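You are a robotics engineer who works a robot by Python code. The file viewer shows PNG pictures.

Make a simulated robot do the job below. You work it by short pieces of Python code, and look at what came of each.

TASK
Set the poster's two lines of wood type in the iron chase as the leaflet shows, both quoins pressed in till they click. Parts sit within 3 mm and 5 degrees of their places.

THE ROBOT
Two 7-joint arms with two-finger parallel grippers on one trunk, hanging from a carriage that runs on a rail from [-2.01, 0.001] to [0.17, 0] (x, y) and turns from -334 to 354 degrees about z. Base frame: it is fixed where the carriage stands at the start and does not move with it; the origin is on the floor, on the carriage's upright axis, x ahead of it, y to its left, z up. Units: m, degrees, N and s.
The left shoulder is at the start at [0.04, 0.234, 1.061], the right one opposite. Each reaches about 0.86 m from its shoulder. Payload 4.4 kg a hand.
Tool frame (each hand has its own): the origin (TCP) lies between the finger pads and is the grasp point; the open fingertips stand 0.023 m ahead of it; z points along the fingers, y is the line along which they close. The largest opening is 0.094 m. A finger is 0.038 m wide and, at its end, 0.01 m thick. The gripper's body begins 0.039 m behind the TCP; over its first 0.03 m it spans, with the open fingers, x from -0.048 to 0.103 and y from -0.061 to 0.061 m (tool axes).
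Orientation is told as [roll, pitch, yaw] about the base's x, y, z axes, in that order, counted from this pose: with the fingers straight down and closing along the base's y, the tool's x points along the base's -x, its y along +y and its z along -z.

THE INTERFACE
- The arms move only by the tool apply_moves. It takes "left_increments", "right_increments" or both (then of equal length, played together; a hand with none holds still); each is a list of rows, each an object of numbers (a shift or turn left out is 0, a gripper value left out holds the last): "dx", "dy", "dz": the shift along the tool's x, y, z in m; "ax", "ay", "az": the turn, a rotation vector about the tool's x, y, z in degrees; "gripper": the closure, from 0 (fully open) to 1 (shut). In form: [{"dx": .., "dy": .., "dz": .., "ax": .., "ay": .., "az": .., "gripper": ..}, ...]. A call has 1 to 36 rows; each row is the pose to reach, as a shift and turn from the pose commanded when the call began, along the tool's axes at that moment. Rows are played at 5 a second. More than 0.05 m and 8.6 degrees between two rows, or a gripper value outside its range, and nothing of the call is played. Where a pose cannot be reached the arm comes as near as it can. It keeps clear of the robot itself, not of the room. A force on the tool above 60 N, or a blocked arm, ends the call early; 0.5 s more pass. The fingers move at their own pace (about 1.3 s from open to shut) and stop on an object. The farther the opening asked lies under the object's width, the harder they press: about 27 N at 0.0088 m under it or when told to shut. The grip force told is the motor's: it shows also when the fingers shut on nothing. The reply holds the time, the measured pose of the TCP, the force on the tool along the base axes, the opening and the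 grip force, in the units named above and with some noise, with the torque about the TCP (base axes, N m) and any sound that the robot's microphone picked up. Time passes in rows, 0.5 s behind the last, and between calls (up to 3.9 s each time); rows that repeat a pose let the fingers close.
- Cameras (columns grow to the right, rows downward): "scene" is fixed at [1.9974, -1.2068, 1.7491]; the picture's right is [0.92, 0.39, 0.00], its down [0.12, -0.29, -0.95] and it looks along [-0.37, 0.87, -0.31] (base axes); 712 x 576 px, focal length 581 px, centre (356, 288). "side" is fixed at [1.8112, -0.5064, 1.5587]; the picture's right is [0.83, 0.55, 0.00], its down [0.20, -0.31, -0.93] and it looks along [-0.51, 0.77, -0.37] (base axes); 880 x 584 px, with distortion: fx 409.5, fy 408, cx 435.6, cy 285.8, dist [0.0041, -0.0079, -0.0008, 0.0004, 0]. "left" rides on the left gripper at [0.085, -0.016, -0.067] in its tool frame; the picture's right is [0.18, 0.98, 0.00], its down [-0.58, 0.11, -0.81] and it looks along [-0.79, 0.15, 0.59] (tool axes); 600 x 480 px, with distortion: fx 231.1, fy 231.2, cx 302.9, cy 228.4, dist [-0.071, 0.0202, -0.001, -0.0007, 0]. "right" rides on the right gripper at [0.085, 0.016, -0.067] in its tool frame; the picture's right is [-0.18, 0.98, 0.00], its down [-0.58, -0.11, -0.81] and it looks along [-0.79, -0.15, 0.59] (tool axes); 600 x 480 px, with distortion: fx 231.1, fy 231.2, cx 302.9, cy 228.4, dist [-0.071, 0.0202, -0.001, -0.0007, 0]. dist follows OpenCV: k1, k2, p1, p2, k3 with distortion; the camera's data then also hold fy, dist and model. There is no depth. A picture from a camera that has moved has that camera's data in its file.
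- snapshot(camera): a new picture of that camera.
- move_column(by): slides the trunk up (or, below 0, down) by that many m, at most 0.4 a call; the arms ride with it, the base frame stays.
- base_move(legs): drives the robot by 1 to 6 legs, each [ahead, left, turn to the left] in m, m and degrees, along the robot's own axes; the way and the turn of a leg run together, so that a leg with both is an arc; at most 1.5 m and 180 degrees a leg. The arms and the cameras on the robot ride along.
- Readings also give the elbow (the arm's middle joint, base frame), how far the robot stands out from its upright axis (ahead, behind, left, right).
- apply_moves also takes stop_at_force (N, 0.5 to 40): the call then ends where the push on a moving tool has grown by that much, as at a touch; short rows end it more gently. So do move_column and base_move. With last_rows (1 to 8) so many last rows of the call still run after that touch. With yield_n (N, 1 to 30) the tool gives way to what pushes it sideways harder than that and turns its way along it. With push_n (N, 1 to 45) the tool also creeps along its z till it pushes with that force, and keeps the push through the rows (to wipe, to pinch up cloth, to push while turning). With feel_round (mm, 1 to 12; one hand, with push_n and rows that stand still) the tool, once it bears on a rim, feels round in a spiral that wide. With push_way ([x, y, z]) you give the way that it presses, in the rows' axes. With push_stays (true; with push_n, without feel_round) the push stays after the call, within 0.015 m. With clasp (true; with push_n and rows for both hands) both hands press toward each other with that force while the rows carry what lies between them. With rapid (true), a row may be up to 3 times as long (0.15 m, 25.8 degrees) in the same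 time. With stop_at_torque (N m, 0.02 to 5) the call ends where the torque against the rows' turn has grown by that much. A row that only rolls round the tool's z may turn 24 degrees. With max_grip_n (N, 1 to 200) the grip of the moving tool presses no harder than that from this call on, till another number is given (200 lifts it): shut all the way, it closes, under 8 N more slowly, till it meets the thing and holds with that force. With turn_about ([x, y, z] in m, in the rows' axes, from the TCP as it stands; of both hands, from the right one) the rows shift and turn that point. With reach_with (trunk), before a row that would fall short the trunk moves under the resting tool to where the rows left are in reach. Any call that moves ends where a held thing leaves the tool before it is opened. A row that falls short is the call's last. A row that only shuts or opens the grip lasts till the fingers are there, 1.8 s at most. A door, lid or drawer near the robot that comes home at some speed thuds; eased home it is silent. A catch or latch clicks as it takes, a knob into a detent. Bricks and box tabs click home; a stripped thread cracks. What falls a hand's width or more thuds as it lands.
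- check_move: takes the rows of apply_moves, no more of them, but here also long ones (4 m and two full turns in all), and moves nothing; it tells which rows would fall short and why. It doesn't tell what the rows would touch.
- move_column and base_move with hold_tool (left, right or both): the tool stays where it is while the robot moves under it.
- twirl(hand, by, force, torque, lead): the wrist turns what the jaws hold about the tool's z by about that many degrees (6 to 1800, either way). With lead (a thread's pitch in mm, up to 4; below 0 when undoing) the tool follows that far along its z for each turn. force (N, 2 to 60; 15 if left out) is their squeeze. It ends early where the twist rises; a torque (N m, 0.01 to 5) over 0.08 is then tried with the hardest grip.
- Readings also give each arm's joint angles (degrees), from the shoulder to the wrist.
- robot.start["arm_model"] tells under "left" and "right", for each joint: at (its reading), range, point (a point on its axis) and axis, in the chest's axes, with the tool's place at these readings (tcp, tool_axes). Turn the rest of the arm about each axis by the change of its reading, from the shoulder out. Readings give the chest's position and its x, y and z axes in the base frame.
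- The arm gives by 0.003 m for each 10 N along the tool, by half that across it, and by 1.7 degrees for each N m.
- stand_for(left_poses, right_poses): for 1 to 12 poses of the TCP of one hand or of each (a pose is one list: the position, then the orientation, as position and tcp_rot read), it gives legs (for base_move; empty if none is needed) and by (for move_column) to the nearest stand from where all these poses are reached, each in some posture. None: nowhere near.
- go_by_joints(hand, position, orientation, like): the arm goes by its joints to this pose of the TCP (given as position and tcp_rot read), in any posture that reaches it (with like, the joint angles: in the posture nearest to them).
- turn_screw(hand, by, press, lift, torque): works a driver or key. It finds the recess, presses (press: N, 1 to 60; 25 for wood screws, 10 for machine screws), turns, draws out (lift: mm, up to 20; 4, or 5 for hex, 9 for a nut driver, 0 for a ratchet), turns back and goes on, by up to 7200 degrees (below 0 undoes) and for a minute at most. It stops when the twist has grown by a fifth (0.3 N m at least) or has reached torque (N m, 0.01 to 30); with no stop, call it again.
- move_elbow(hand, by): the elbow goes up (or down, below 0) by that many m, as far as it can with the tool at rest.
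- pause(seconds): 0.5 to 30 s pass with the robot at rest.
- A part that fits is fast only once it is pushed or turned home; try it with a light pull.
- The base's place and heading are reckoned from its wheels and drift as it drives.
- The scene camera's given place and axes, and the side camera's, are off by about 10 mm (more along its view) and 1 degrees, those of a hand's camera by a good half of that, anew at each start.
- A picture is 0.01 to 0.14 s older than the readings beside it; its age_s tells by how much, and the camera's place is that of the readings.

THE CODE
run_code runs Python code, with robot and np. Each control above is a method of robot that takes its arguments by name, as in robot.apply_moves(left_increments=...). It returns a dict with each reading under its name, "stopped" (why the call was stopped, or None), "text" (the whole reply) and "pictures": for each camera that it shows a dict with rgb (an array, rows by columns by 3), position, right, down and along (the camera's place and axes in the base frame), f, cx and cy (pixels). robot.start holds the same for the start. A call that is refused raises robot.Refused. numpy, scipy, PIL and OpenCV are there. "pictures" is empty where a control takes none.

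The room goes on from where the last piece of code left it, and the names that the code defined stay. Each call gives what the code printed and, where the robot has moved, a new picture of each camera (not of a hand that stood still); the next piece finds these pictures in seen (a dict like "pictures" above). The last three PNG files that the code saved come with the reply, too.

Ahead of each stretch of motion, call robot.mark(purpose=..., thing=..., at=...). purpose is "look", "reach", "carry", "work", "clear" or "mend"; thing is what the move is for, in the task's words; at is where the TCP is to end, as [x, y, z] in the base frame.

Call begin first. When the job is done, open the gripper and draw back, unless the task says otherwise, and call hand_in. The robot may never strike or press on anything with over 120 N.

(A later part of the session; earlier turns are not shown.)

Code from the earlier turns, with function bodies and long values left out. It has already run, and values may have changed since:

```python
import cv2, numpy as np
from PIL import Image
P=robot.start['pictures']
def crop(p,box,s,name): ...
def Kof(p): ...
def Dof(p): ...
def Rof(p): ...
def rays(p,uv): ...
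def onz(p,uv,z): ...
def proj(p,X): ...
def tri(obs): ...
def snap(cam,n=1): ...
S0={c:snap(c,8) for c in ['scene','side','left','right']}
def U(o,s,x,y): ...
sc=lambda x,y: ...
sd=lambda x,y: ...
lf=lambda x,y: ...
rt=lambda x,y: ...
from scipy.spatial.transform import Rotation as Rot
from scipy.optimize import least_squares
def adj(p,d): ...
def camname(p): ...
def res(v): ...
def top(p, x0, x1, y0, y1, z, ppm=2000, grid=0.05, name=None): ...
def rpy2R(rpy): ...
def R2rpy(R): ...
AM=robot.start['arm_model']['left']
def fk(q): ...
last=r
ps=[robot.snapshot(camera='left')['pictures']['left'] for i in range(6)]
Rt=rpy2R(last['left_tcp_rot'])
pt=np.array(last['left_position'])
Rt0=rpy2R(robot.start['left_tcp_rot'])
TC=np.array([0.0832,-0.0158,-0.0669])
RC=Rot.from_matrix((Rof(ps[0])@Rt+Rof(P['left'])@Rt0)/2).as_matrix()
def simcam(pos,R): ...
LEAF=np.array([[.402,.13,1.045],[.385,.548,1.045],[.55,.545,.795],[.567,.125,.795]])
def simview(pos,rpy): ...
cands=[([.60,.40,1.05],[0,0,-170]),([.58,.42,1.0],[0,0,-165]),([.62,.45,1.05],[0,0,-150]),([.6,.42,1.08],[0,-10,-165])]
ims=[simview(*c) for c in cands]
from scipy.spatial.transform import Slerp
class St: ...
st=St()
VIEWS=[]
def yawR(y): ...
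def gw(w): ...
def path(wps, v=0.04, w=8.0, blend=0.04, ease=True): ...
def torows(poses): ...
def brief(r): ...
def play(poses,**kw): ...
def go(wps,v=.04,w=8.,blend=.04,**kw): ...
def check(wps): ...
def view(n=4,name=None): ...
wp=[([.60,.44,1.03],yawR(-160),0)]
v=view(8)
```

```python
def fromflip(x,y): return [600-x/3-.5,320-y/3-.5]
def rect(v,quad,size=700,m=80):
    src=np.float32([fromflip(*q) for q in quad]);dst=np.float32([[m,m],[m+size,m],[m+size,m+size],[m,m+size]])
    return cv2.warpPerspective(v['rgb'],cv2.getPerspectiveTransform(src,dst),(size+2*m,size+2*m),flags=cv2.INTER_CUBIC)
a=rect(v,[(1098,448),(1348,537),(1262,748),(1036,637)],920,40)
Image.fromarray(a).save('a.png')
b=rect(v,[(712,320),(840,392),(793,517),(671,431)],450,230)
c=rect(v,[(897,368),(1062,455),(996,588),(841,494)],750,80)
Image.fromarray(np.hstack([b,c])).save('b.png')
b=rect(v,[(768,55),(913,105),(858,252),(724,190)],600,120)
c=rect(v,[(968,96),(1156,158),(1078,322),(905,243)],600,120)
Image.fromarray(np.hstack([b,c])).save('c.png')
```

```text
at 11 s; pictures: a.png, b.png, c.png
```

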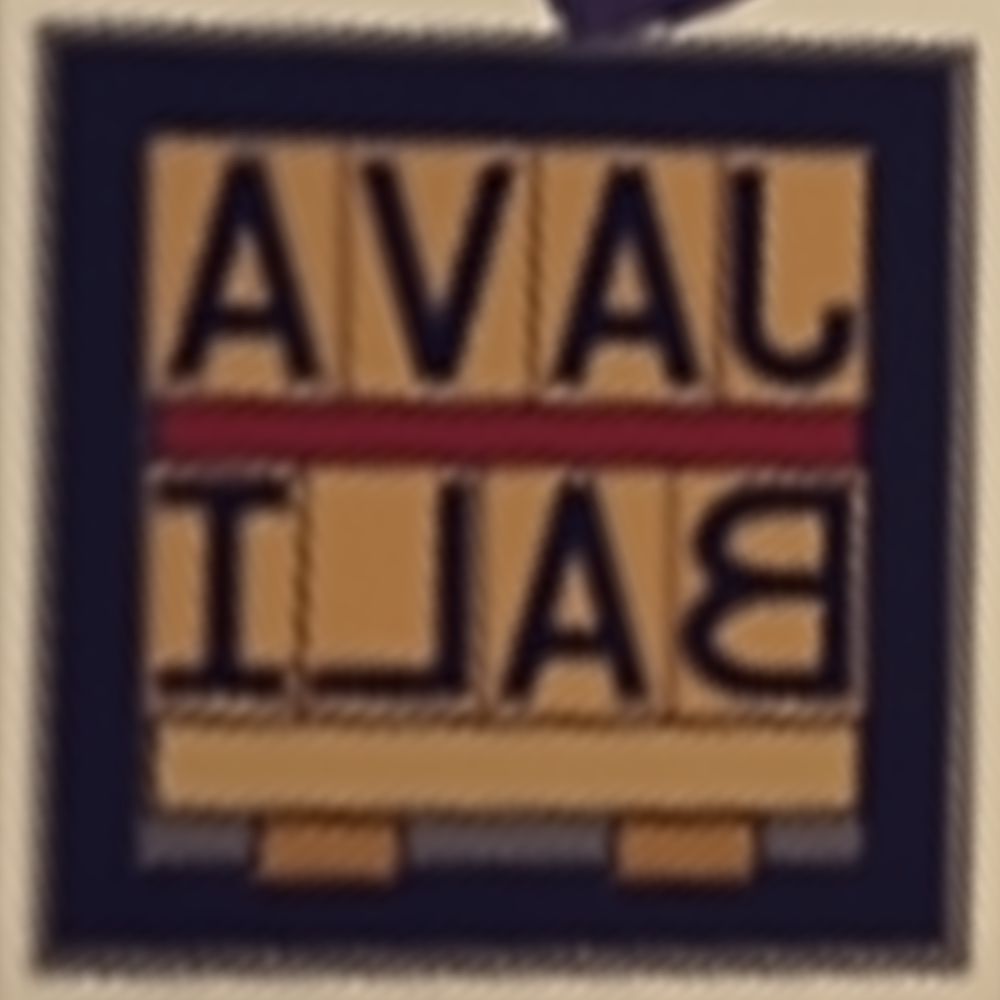

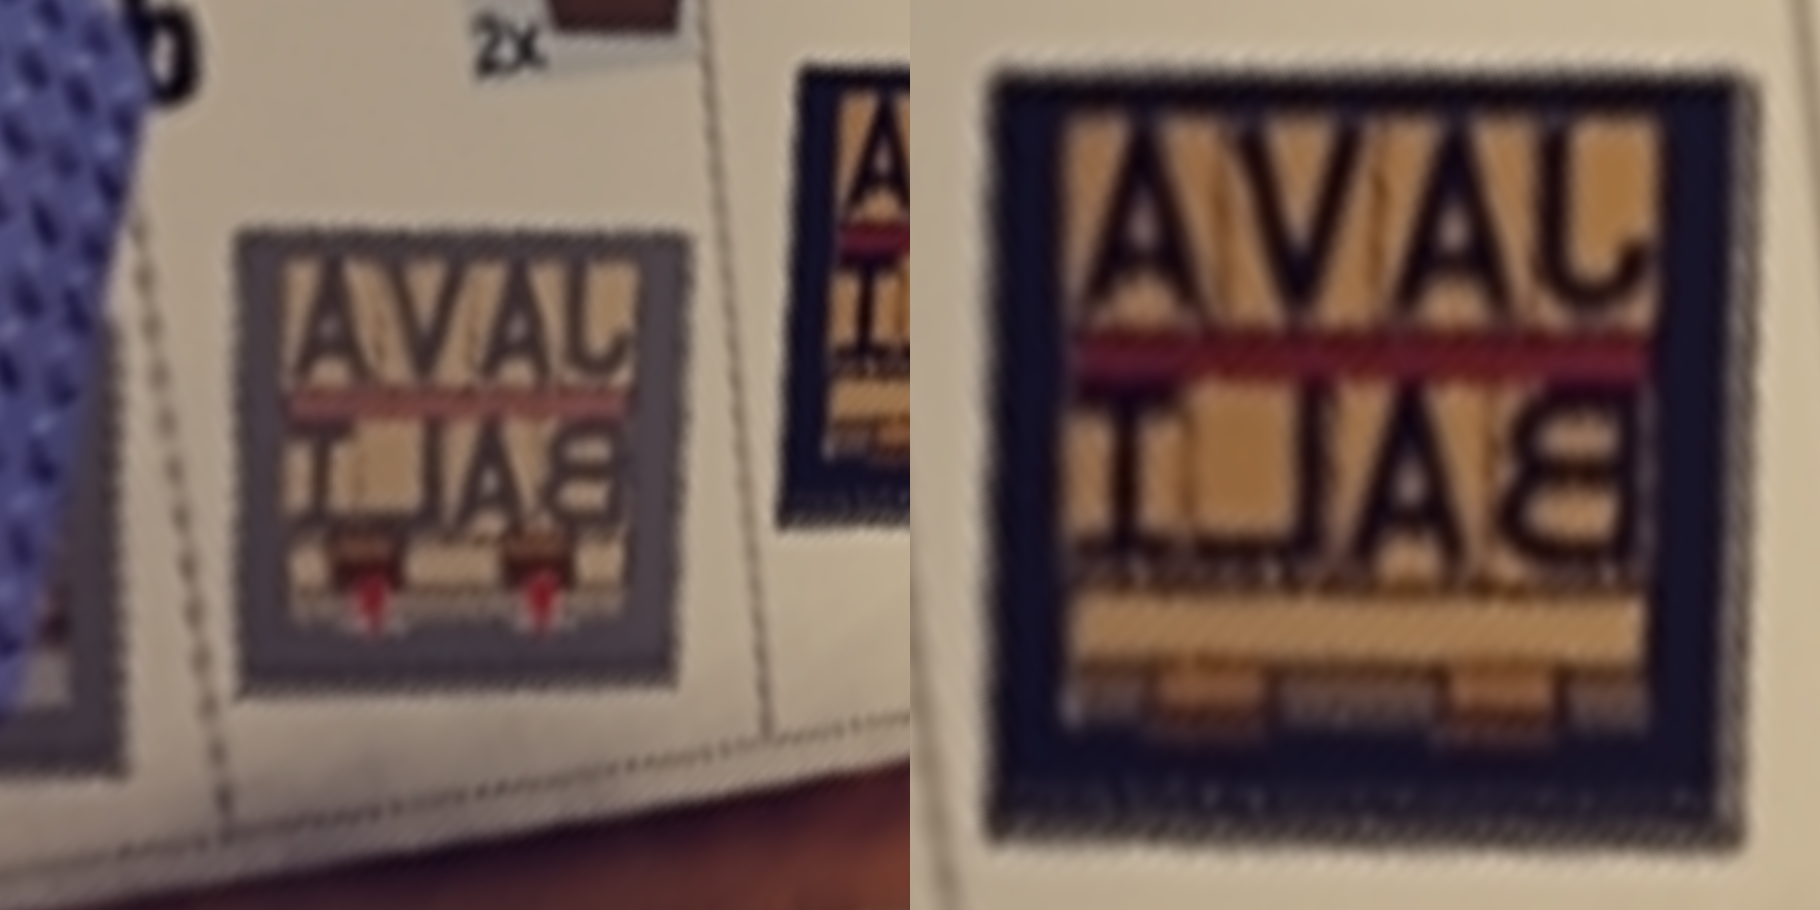

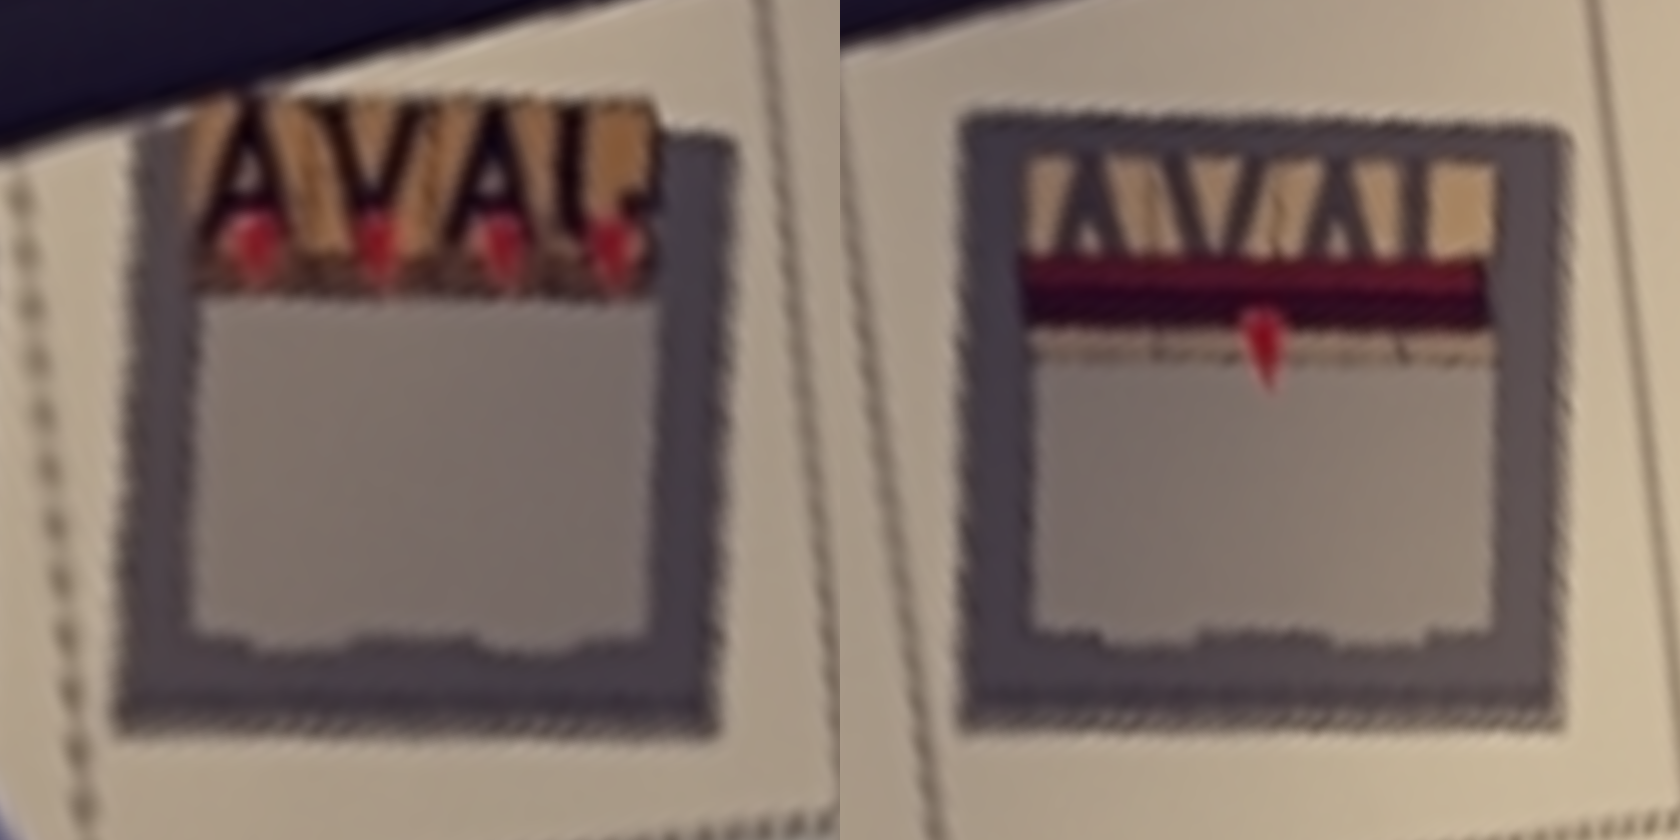

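```python
for z in (.81,.818):
    Jc=onz(v,[fromflip(*q) for q in [(1072,753),(1127,841),(993,930),(948,826)]],z);print(Jc,Jc.mean(0),np.linalg.norm(Jc-np.roll(Jc,-1,0),axis=1))
top(v,.52,.80,.05,.55,.816,3200,name='a.png');
top(VIEWS[0],.62,.92,.05,.55,.816,3200,name='b.png');
print(onz(v,[fromflip(1285,810),fromflip(523,408)],.79))
print(tri([(v,fromflip(215,540)),(VIEWS[0],[328,8])]))
```

```text
[[0.5601 0.4925 0.81  ]
 [0.5763 0.5176 0.81  ]
 [0.6199 0.4881 0.81  ]
 [0.6028 0.4637 0.81  ]] [0.5898 0.4905 0.81  ] [0.03   0.0526 0.0298 0.0516]
[[0.5633 0.4922 0.818 ]
 [0.5791 0.5167 0.818 ]
 [0.6215 0.488  0.818 ]
 [0.6049 0.4642 0.818 ]] [0.5922 0.4903 0.818 ] [0.0291 0.0512 0.029  0.0501]
[[0.5308 0.5686 0.79  ]
 [0.5467 0.1508 0.79  ]]
(array([0.6915, 0.1124, 0.806 ]), [array([ 2.7, -1.3]), array([-0.4, -1.9])])
at 11 s; pictures: a.png, b.png
```

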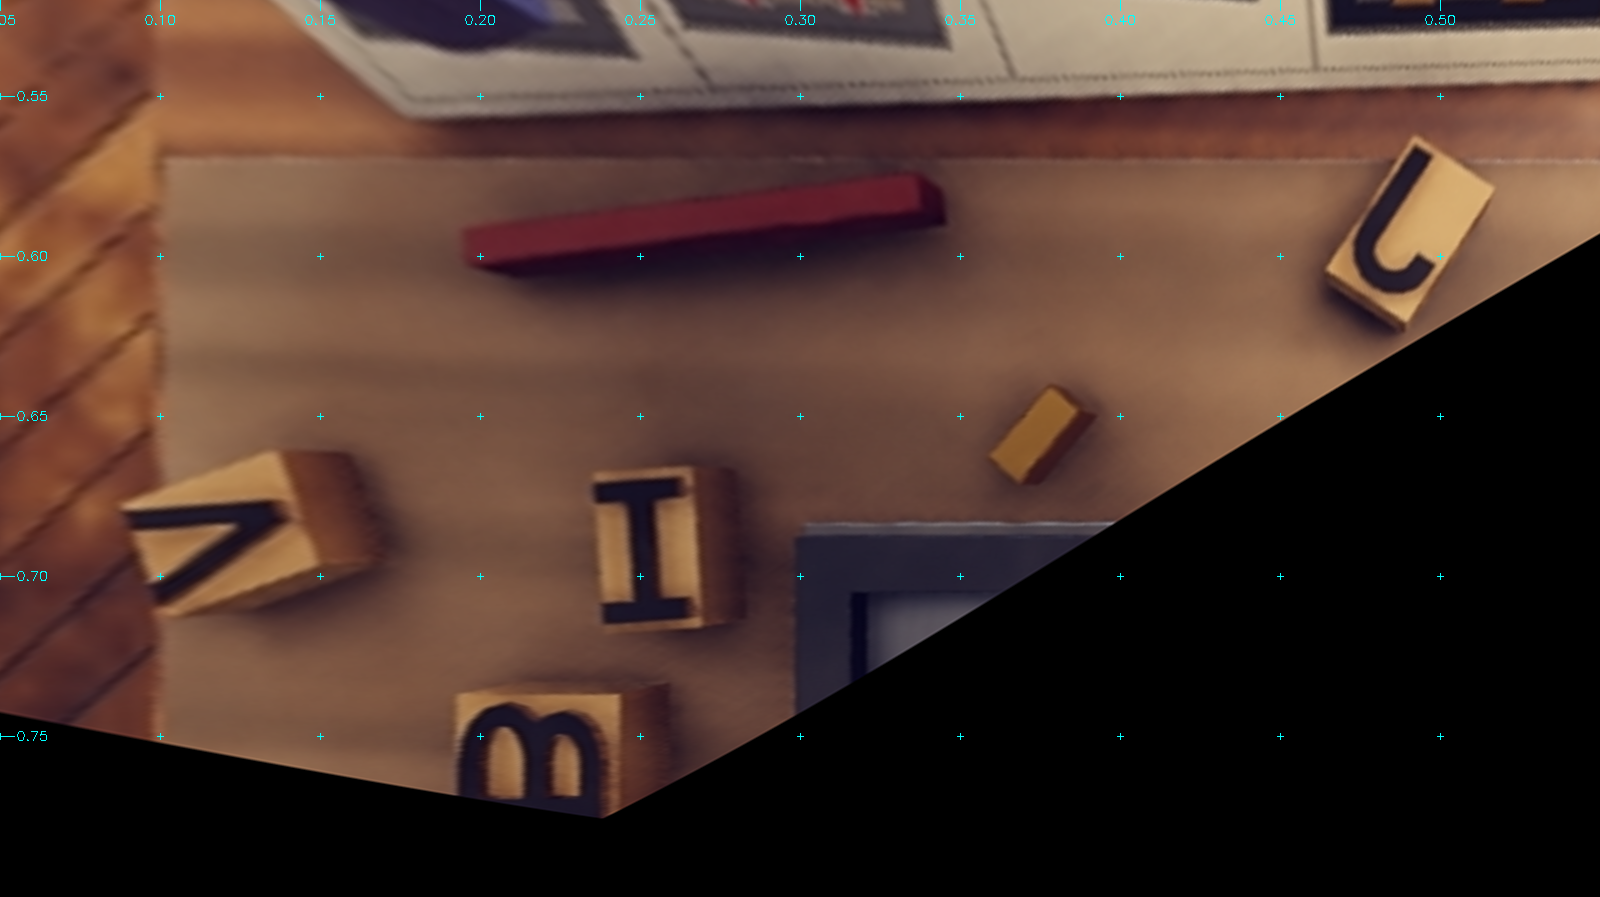

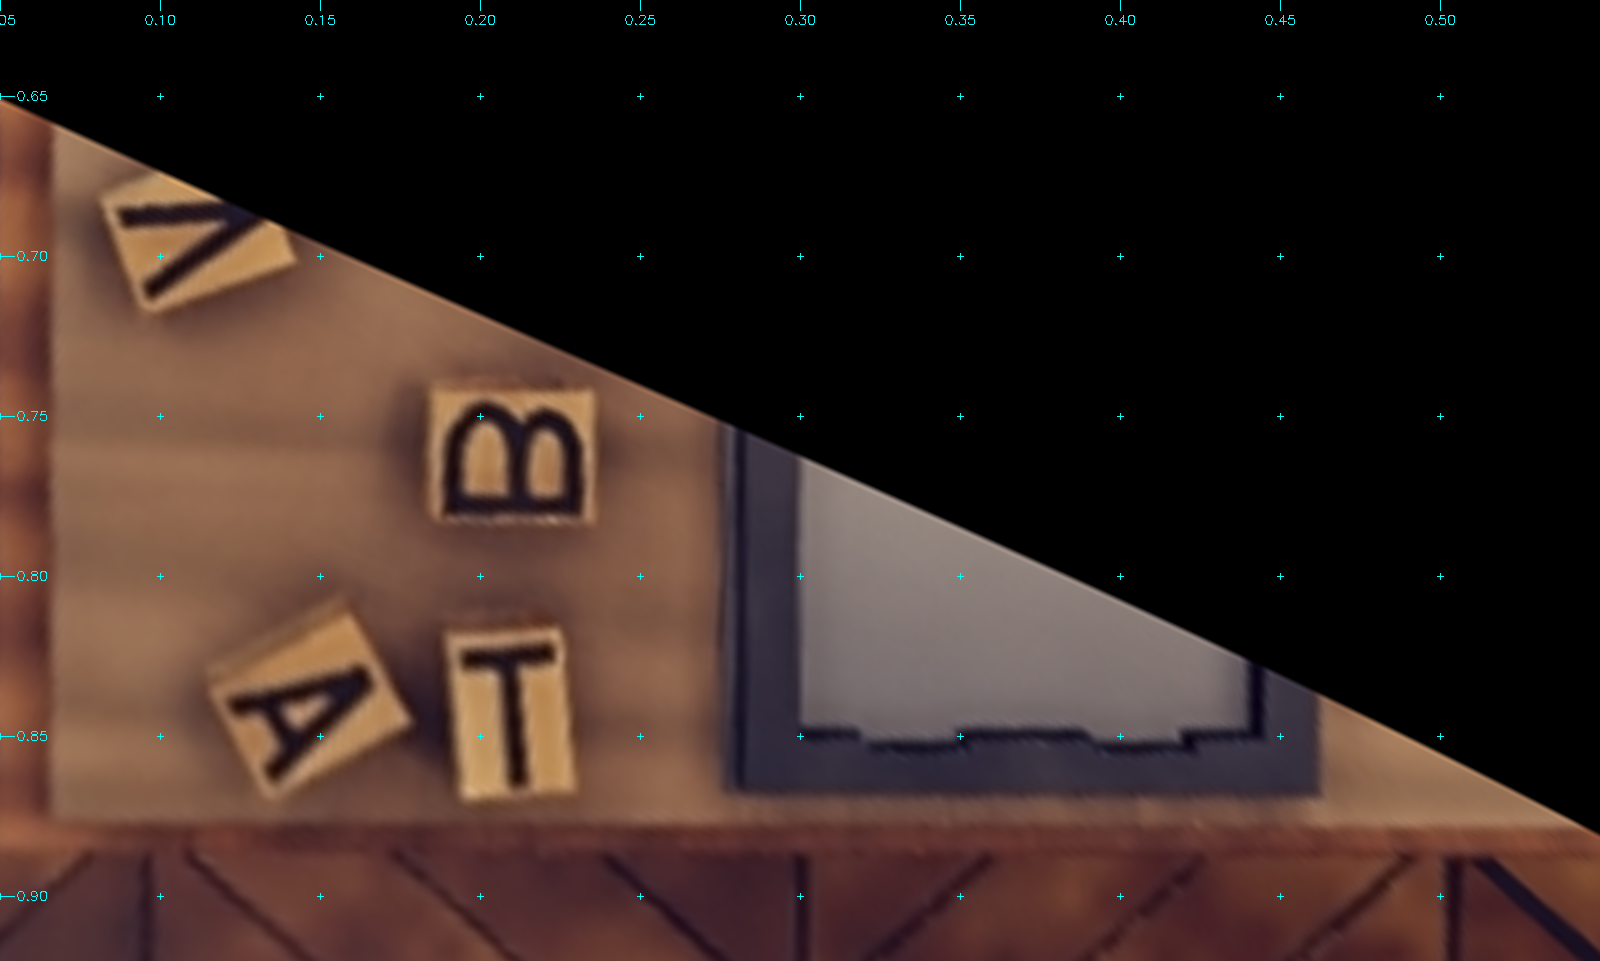

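```python
def chest(r=None):
    r=r or st.last; return np.array(r['chest position']),np.array(r['chest axes']).T
def fkw(q,c=None):
    cp,cR=c or chest(); t,R,pp=fk(q); return cp+cR@t,cR@R,cp+pp@cR.T
RNG=np.array(AM['range'])
def ik(pos,R,q0,ez=None,c=None):
    def f(q):
        t,Rq,pp=fkw(q,c)
        r=list((t-pos)*1000)+list(np.degrees(Rot.from_matrix(Rq@R.T).as_rotvec())*3)
        if ez is not None: r.append((pp[3][2]-ez)*30)
        return np.r_[r,(q-q0)*.002]
    q0=np.clip(np.array(q0,float),RNG[:,0]+.1,RNG[:,1]-.1)
    s=least_squares(f,q0,bounds=(RNG[:,0],RNG[:,1])); return s.x,np.linalg.norm(s.fun[:6])
LEAF=np.array([[.402,.13,1.05],[.385,.555,1.05],[.54,.56,.785],[.557,.135,.785]])
_u,_v=np.meshgrid(np.linspace(0,1,43),np.linspace(0,1,31));_u=_u.ravel()[:,None];_v=_v.ravel()[:,None]
LP=(LEAF[0]*(1-_u)+LEAF[1]*_u)*(1-_v)+(LEAF[3]*(1-_u)+LEAF[2]*_u)*_v
from scipy.spatial import cKDTree
LT=cKDTree(LP)
def clear(q,c=None):
    t,R,pp=fkw(q,c)
    return np.array([LT.query(np.linspace(a,b,30))[0].min() for a,b in [(pp[1],pp[3]),(pp[3],pp[5]),(pp[5],t)]])
q=st.last['left_joint angles'];print(fkw(q)[0],fkw(q)[2][3],clear(q))
for ez in (1.1,1.15,1.2,1.25,1.3,1.35):
    qq,e=ik(np.array([.592,.487,.825]),yawR(-124),q,ez);print(ez,np.round(qq),round(e,2),fkw(qq)[2][3],clear(qq))
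for ez in (1.3,1.35,1.4,1.45):
    qq,e=ik(st.p,st.R,q,ez);print(ez,np.round(qq),round(e,2),fkw(qq)[2][3],clear(qq))
crop(seen['side'],(130,150,380,330),5,'a.png')
```

```text
[0.602  0.4379 1.0286] [0.2992 0.54   1.2573] [0.2246 0.1836 0.1724]
1.1 [  78.  105. -147.   96.   83.  -21.  -95.] 0.07 [0.4778 0.5155 1.2921] [0.2468 0.1446 0.0627]
1.15 [  78.  105. -147.   96.   83.  -21.  -95.] 0.05 [0.4778 0.5155 1.2921] [0.2468 0.1445 0.0627]
1.2 [  78.  105. -147.   96.   83.  -21.  -95.] 0.03 [0.4778 0.5155 1.2921] [0.2468 0.1445 0.0627]
1.25 [  78.  105. -147.   96.   83.  -21.  -95.] 0.01 [0.4778 0.5155 1.2921] [0.2468 0.1445 0.0627]
1.3 [  67.  102. -141.   96.   85.  -17.  -93.] 0.0 [0.4981 0.5065 1.2996] [0.2504 0.1445 0.0627]
1.35 [ -21.   97.  -67.   96.  110.   -2. -106.] 0.03 [0.5644 0.4651 1.3121] [0.2537 0.1445 0.0627]
1.3 [  88.  133. -109.  122.   80.  -72. -135.] 0.0 [0.3091 0.5433 1.3   ] [0.2594 0.207  0.1714]
1.35 [  75.  131. -106.  122.   84.  -62. -133.] 0.0 [0.3321 0.5409 1.35  ] [0.2594 0.2299 0.1714]
1.4 [  60.  128. -101.  122.   88.  -51. -132.] 0.0 [0.364  0.5296 1.3999] [0.2594 0.2461 0.1714]
1.45 [  41.  127.  -94.  122.   93.  -37. -132.] 0.0 [0.4096 0.505  1.4498] [0.2594 0.2536 0.1714]
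at 11 s; pictures: a.png
```

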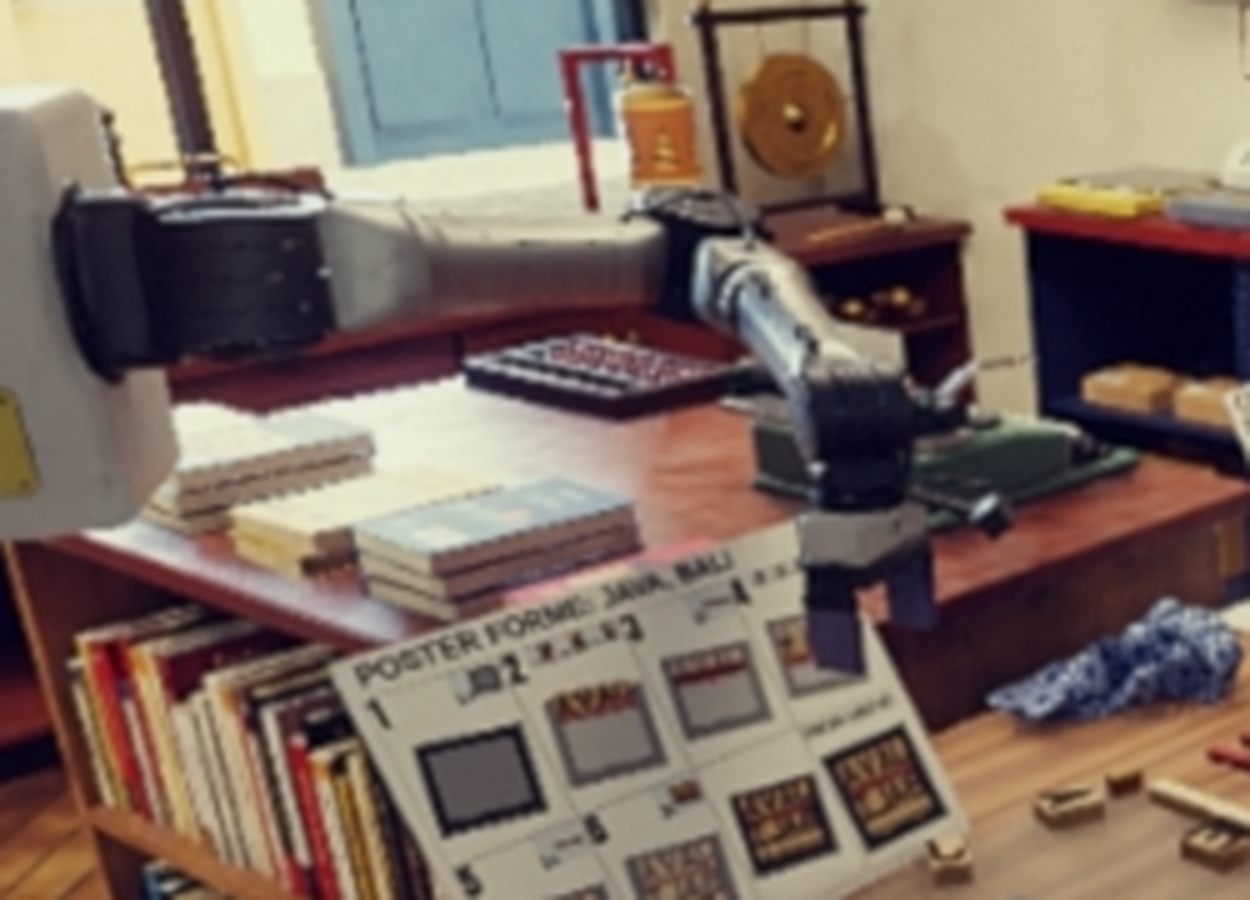

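```python
def sync(k=1.):
    st.p=st.p+k*(np.array(st.last['left_position'])-st.p)
def syncR(k=.5):
    d=Rot.from_matrix(rpy2R(st.last['left_tcp_rot'])@st.R.T).as_rotvec(); st.R=Rot.from_rotvec(k*d).as_matrix()@st.R
sync(.8);syncR(.6)
check([([.592,.487,.885],yawR(-124),gw(.068)),([.592,.487,.825],None,None)])
robot.mark(purpose='reach',thing='wood type J',at=[.592,.487,.885])
r=go([([.592,.487,.885],yawR(-124),gw(.068))],v=.03)
v=view(6,'a.png')
top(v,.52,.80,.2,.6,.816,3200,name='b.png');
```

```text
every row is in reach
t 12.7 pos [0.5912, 0.4874, 0.8865] rot [0.1, -0.1, -124.3] F [0.6, 0.4, 0.7] T [0.0, 0.0, 0.04] w 0.0668 0.1
   q [107.8, 134.7, -134.8, 103.8, 68.2, -63.2, -109.8] elbow [0.3088, 0.5317, 1.2044] chest [0.1664, -0.0002, 1.3009] stopped None
   >> left joints allow a turn about the tool's z of: [70.0, -290.0]
   cmd [0.592 0.487 0.885] [   0.    0. -124.]
view 2
at 13 s; pictures: scene, left, side, a.png, b.png
```

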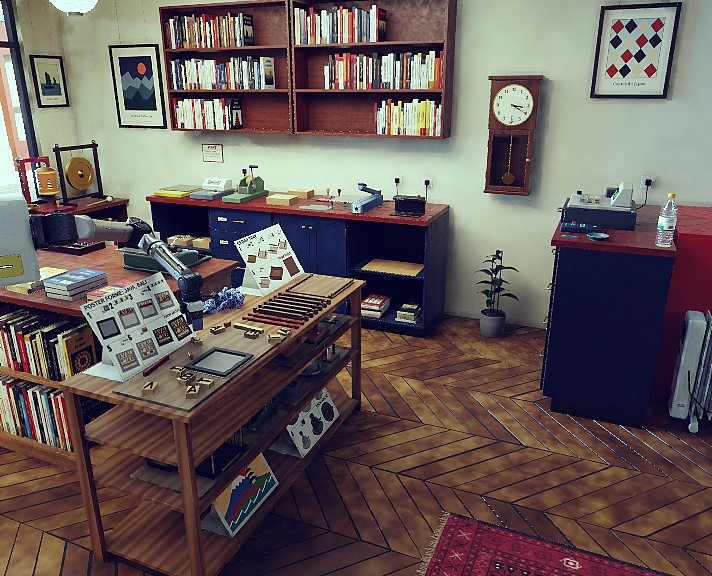

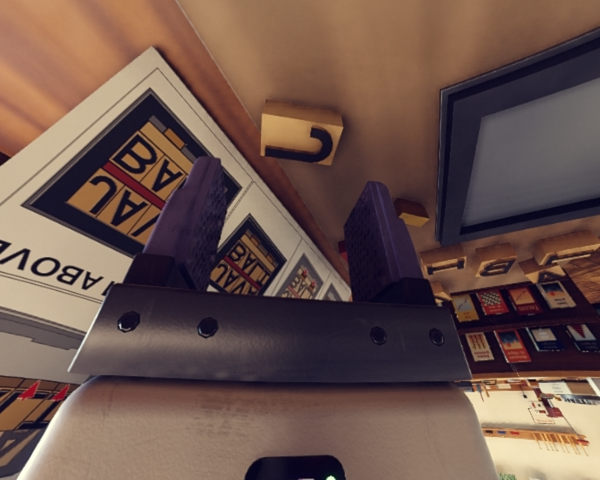

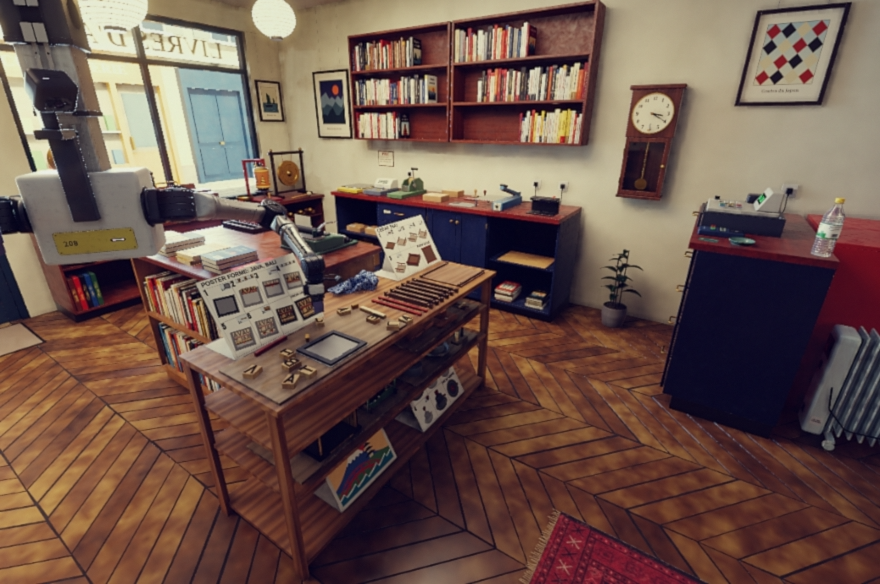

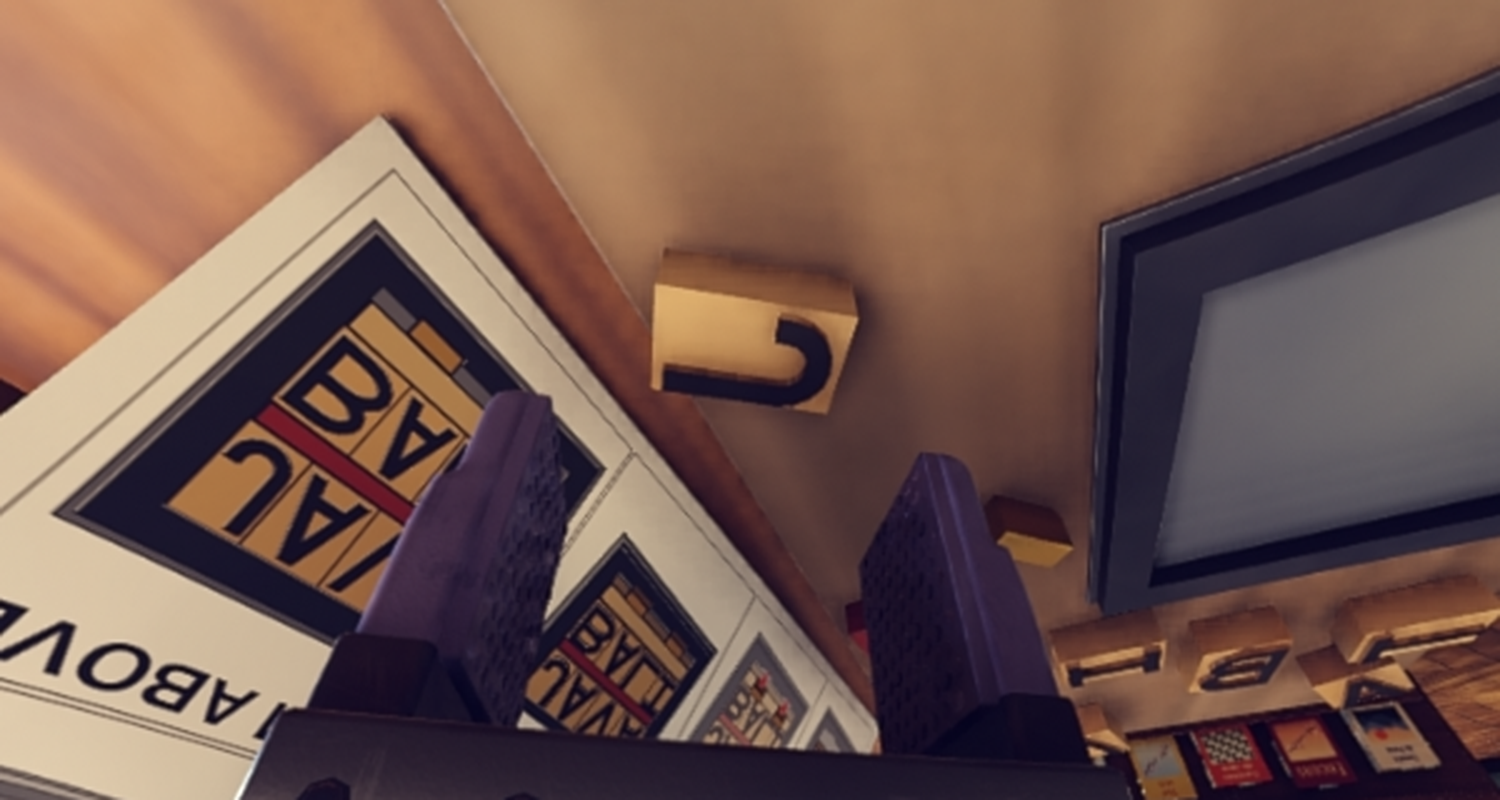

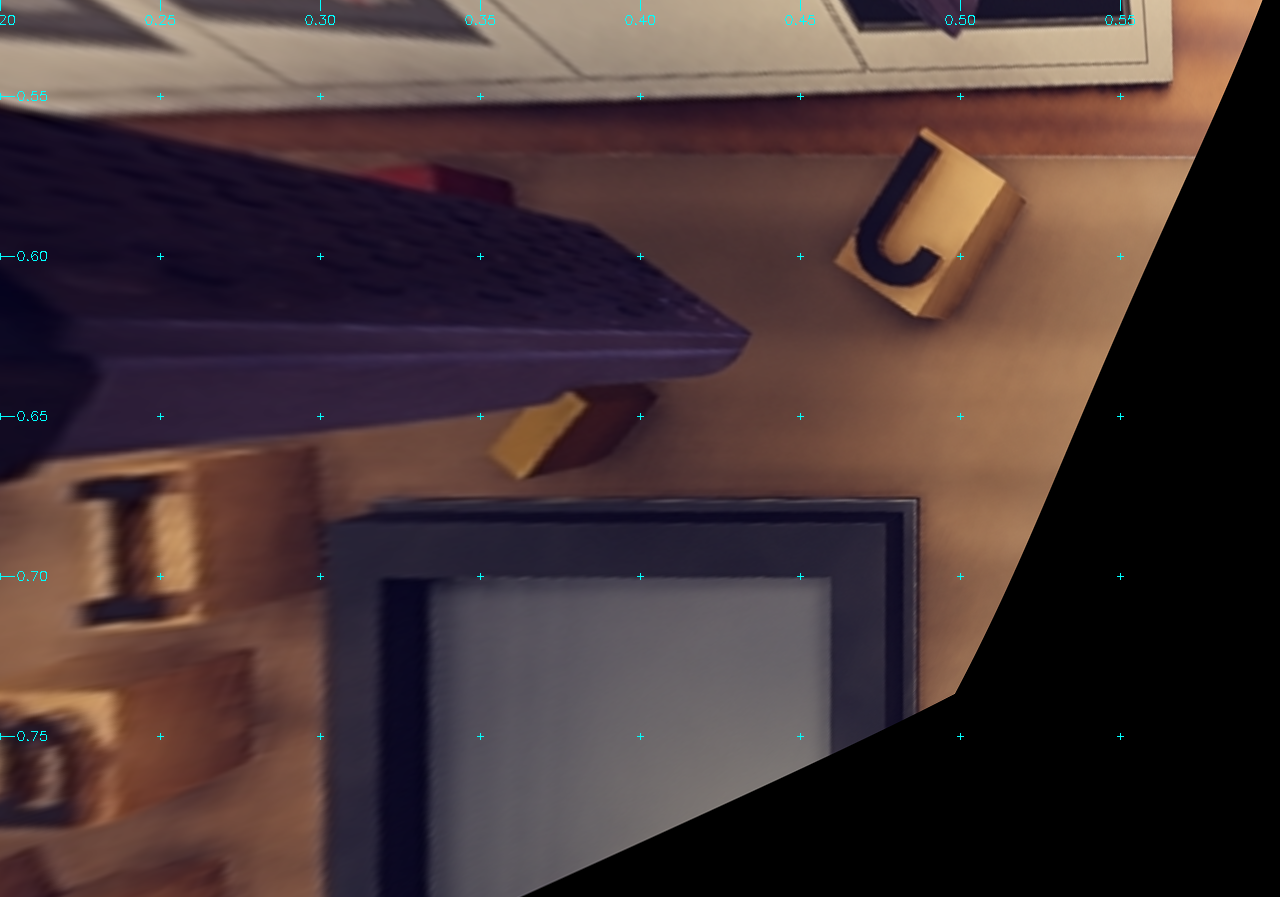

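```python
for p in VIEWS:
    print(p['R'].T@(p['position']-p['tcp']), np.degrees(Rot.from_matrix((Rof(p)@p['R']).T@RC).as_rotvec()), 'fk',fkw(p['q'])[0]-p['tcp'],R2rpy(fkw(p['q'])[1]),R2rpy(p['R']),R2rpy(Rof(p).T@RC))
def toolcam(d=np.zeros(6),img=None):
    q=dict(S0['left']);q['position']=TC+d[3:];M=RC@Rot.from_rotvec(d[:3]).as_matrix().T
    q['right'],q['down'],q['along']=M
    if img is not None:q['rgb']=img
    return q
def draw(p,segs,box,s,name=None,gamma=1.,col=(0,255,0)):
    im=np.array(Image.fromarray(p['rgb']).crop(box).resize((int((box[2]-box[0])*s),int((box[3]-box[1])*s)),Image.BICUBIC))
    if gamma!=1: im=(255*(im/255.)**gamma).astype(np.uint8)
    for a,b in segs:
        uv=proj(p,np.linspace(a,b,12))
        if (np.abs(uv)>2000).any(): continue
        uv=((uv+.5-box[:2])*s-.5)*16
        cv2.polylines(im,[uv.astype(np.int32)],False,col,1,cv2.LINE_AA,4)
    if name: Image.fromarray(im).save(name)
    return im
def fingsegs(w):
    S=[]
    for s in(-1,1):
        y=s*w/2
        S+=[([.019,y,.023],[-.019,y,.023]),([.019,y,.023],[.019,y,-.039]),([-.019,y,.023],[-.019,y,-.039]),([.019,y,.023],[.019,y+s*.01,.023])]
    return S
draw(toolcam(img=VIEWS[1]['rgb']),fingsegs(.094),(80,130,480,330),4.5,'a.png',.6);
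draw(toolcam(img=VIEWS[2]['rgb']),fingsegs(.0668),(80,130,480,330),4.5,'b.png',.6);
```

```text
[ 0.0831 -0.0158 -0.0668] [-0.0168 -0.056   0.1224] fk [ 0.0015 -0.0021 -0.0002] [  0.0386   0.0232 -35.1403] [  0.    0.  -35.1] [  0.0168  -0.056  -35.2224]
[ 0.0857 -0.0178 -0.0653] [ 0.0607  0.0684 -0.009 ] fk [ 0.0007  0.0005 -0.0014] [   0.0121   -0.2697 -159.855 ] [   0.    -0.3 -159.8] [  -0.0607   -0.2316 -159.7911]
[ 0.0862 -0.0155 -0.0659] [0.1029 0.0334 0.0302] fk [ 0.0015 -0.0002 -0.0014] [   0.0364   -0.0249 -124.2776] [   0.1   -0.1 -124.3] [  -0.0029   -0.0666 -124.3301]
at 13 s; pictures: a.png, b.png
```

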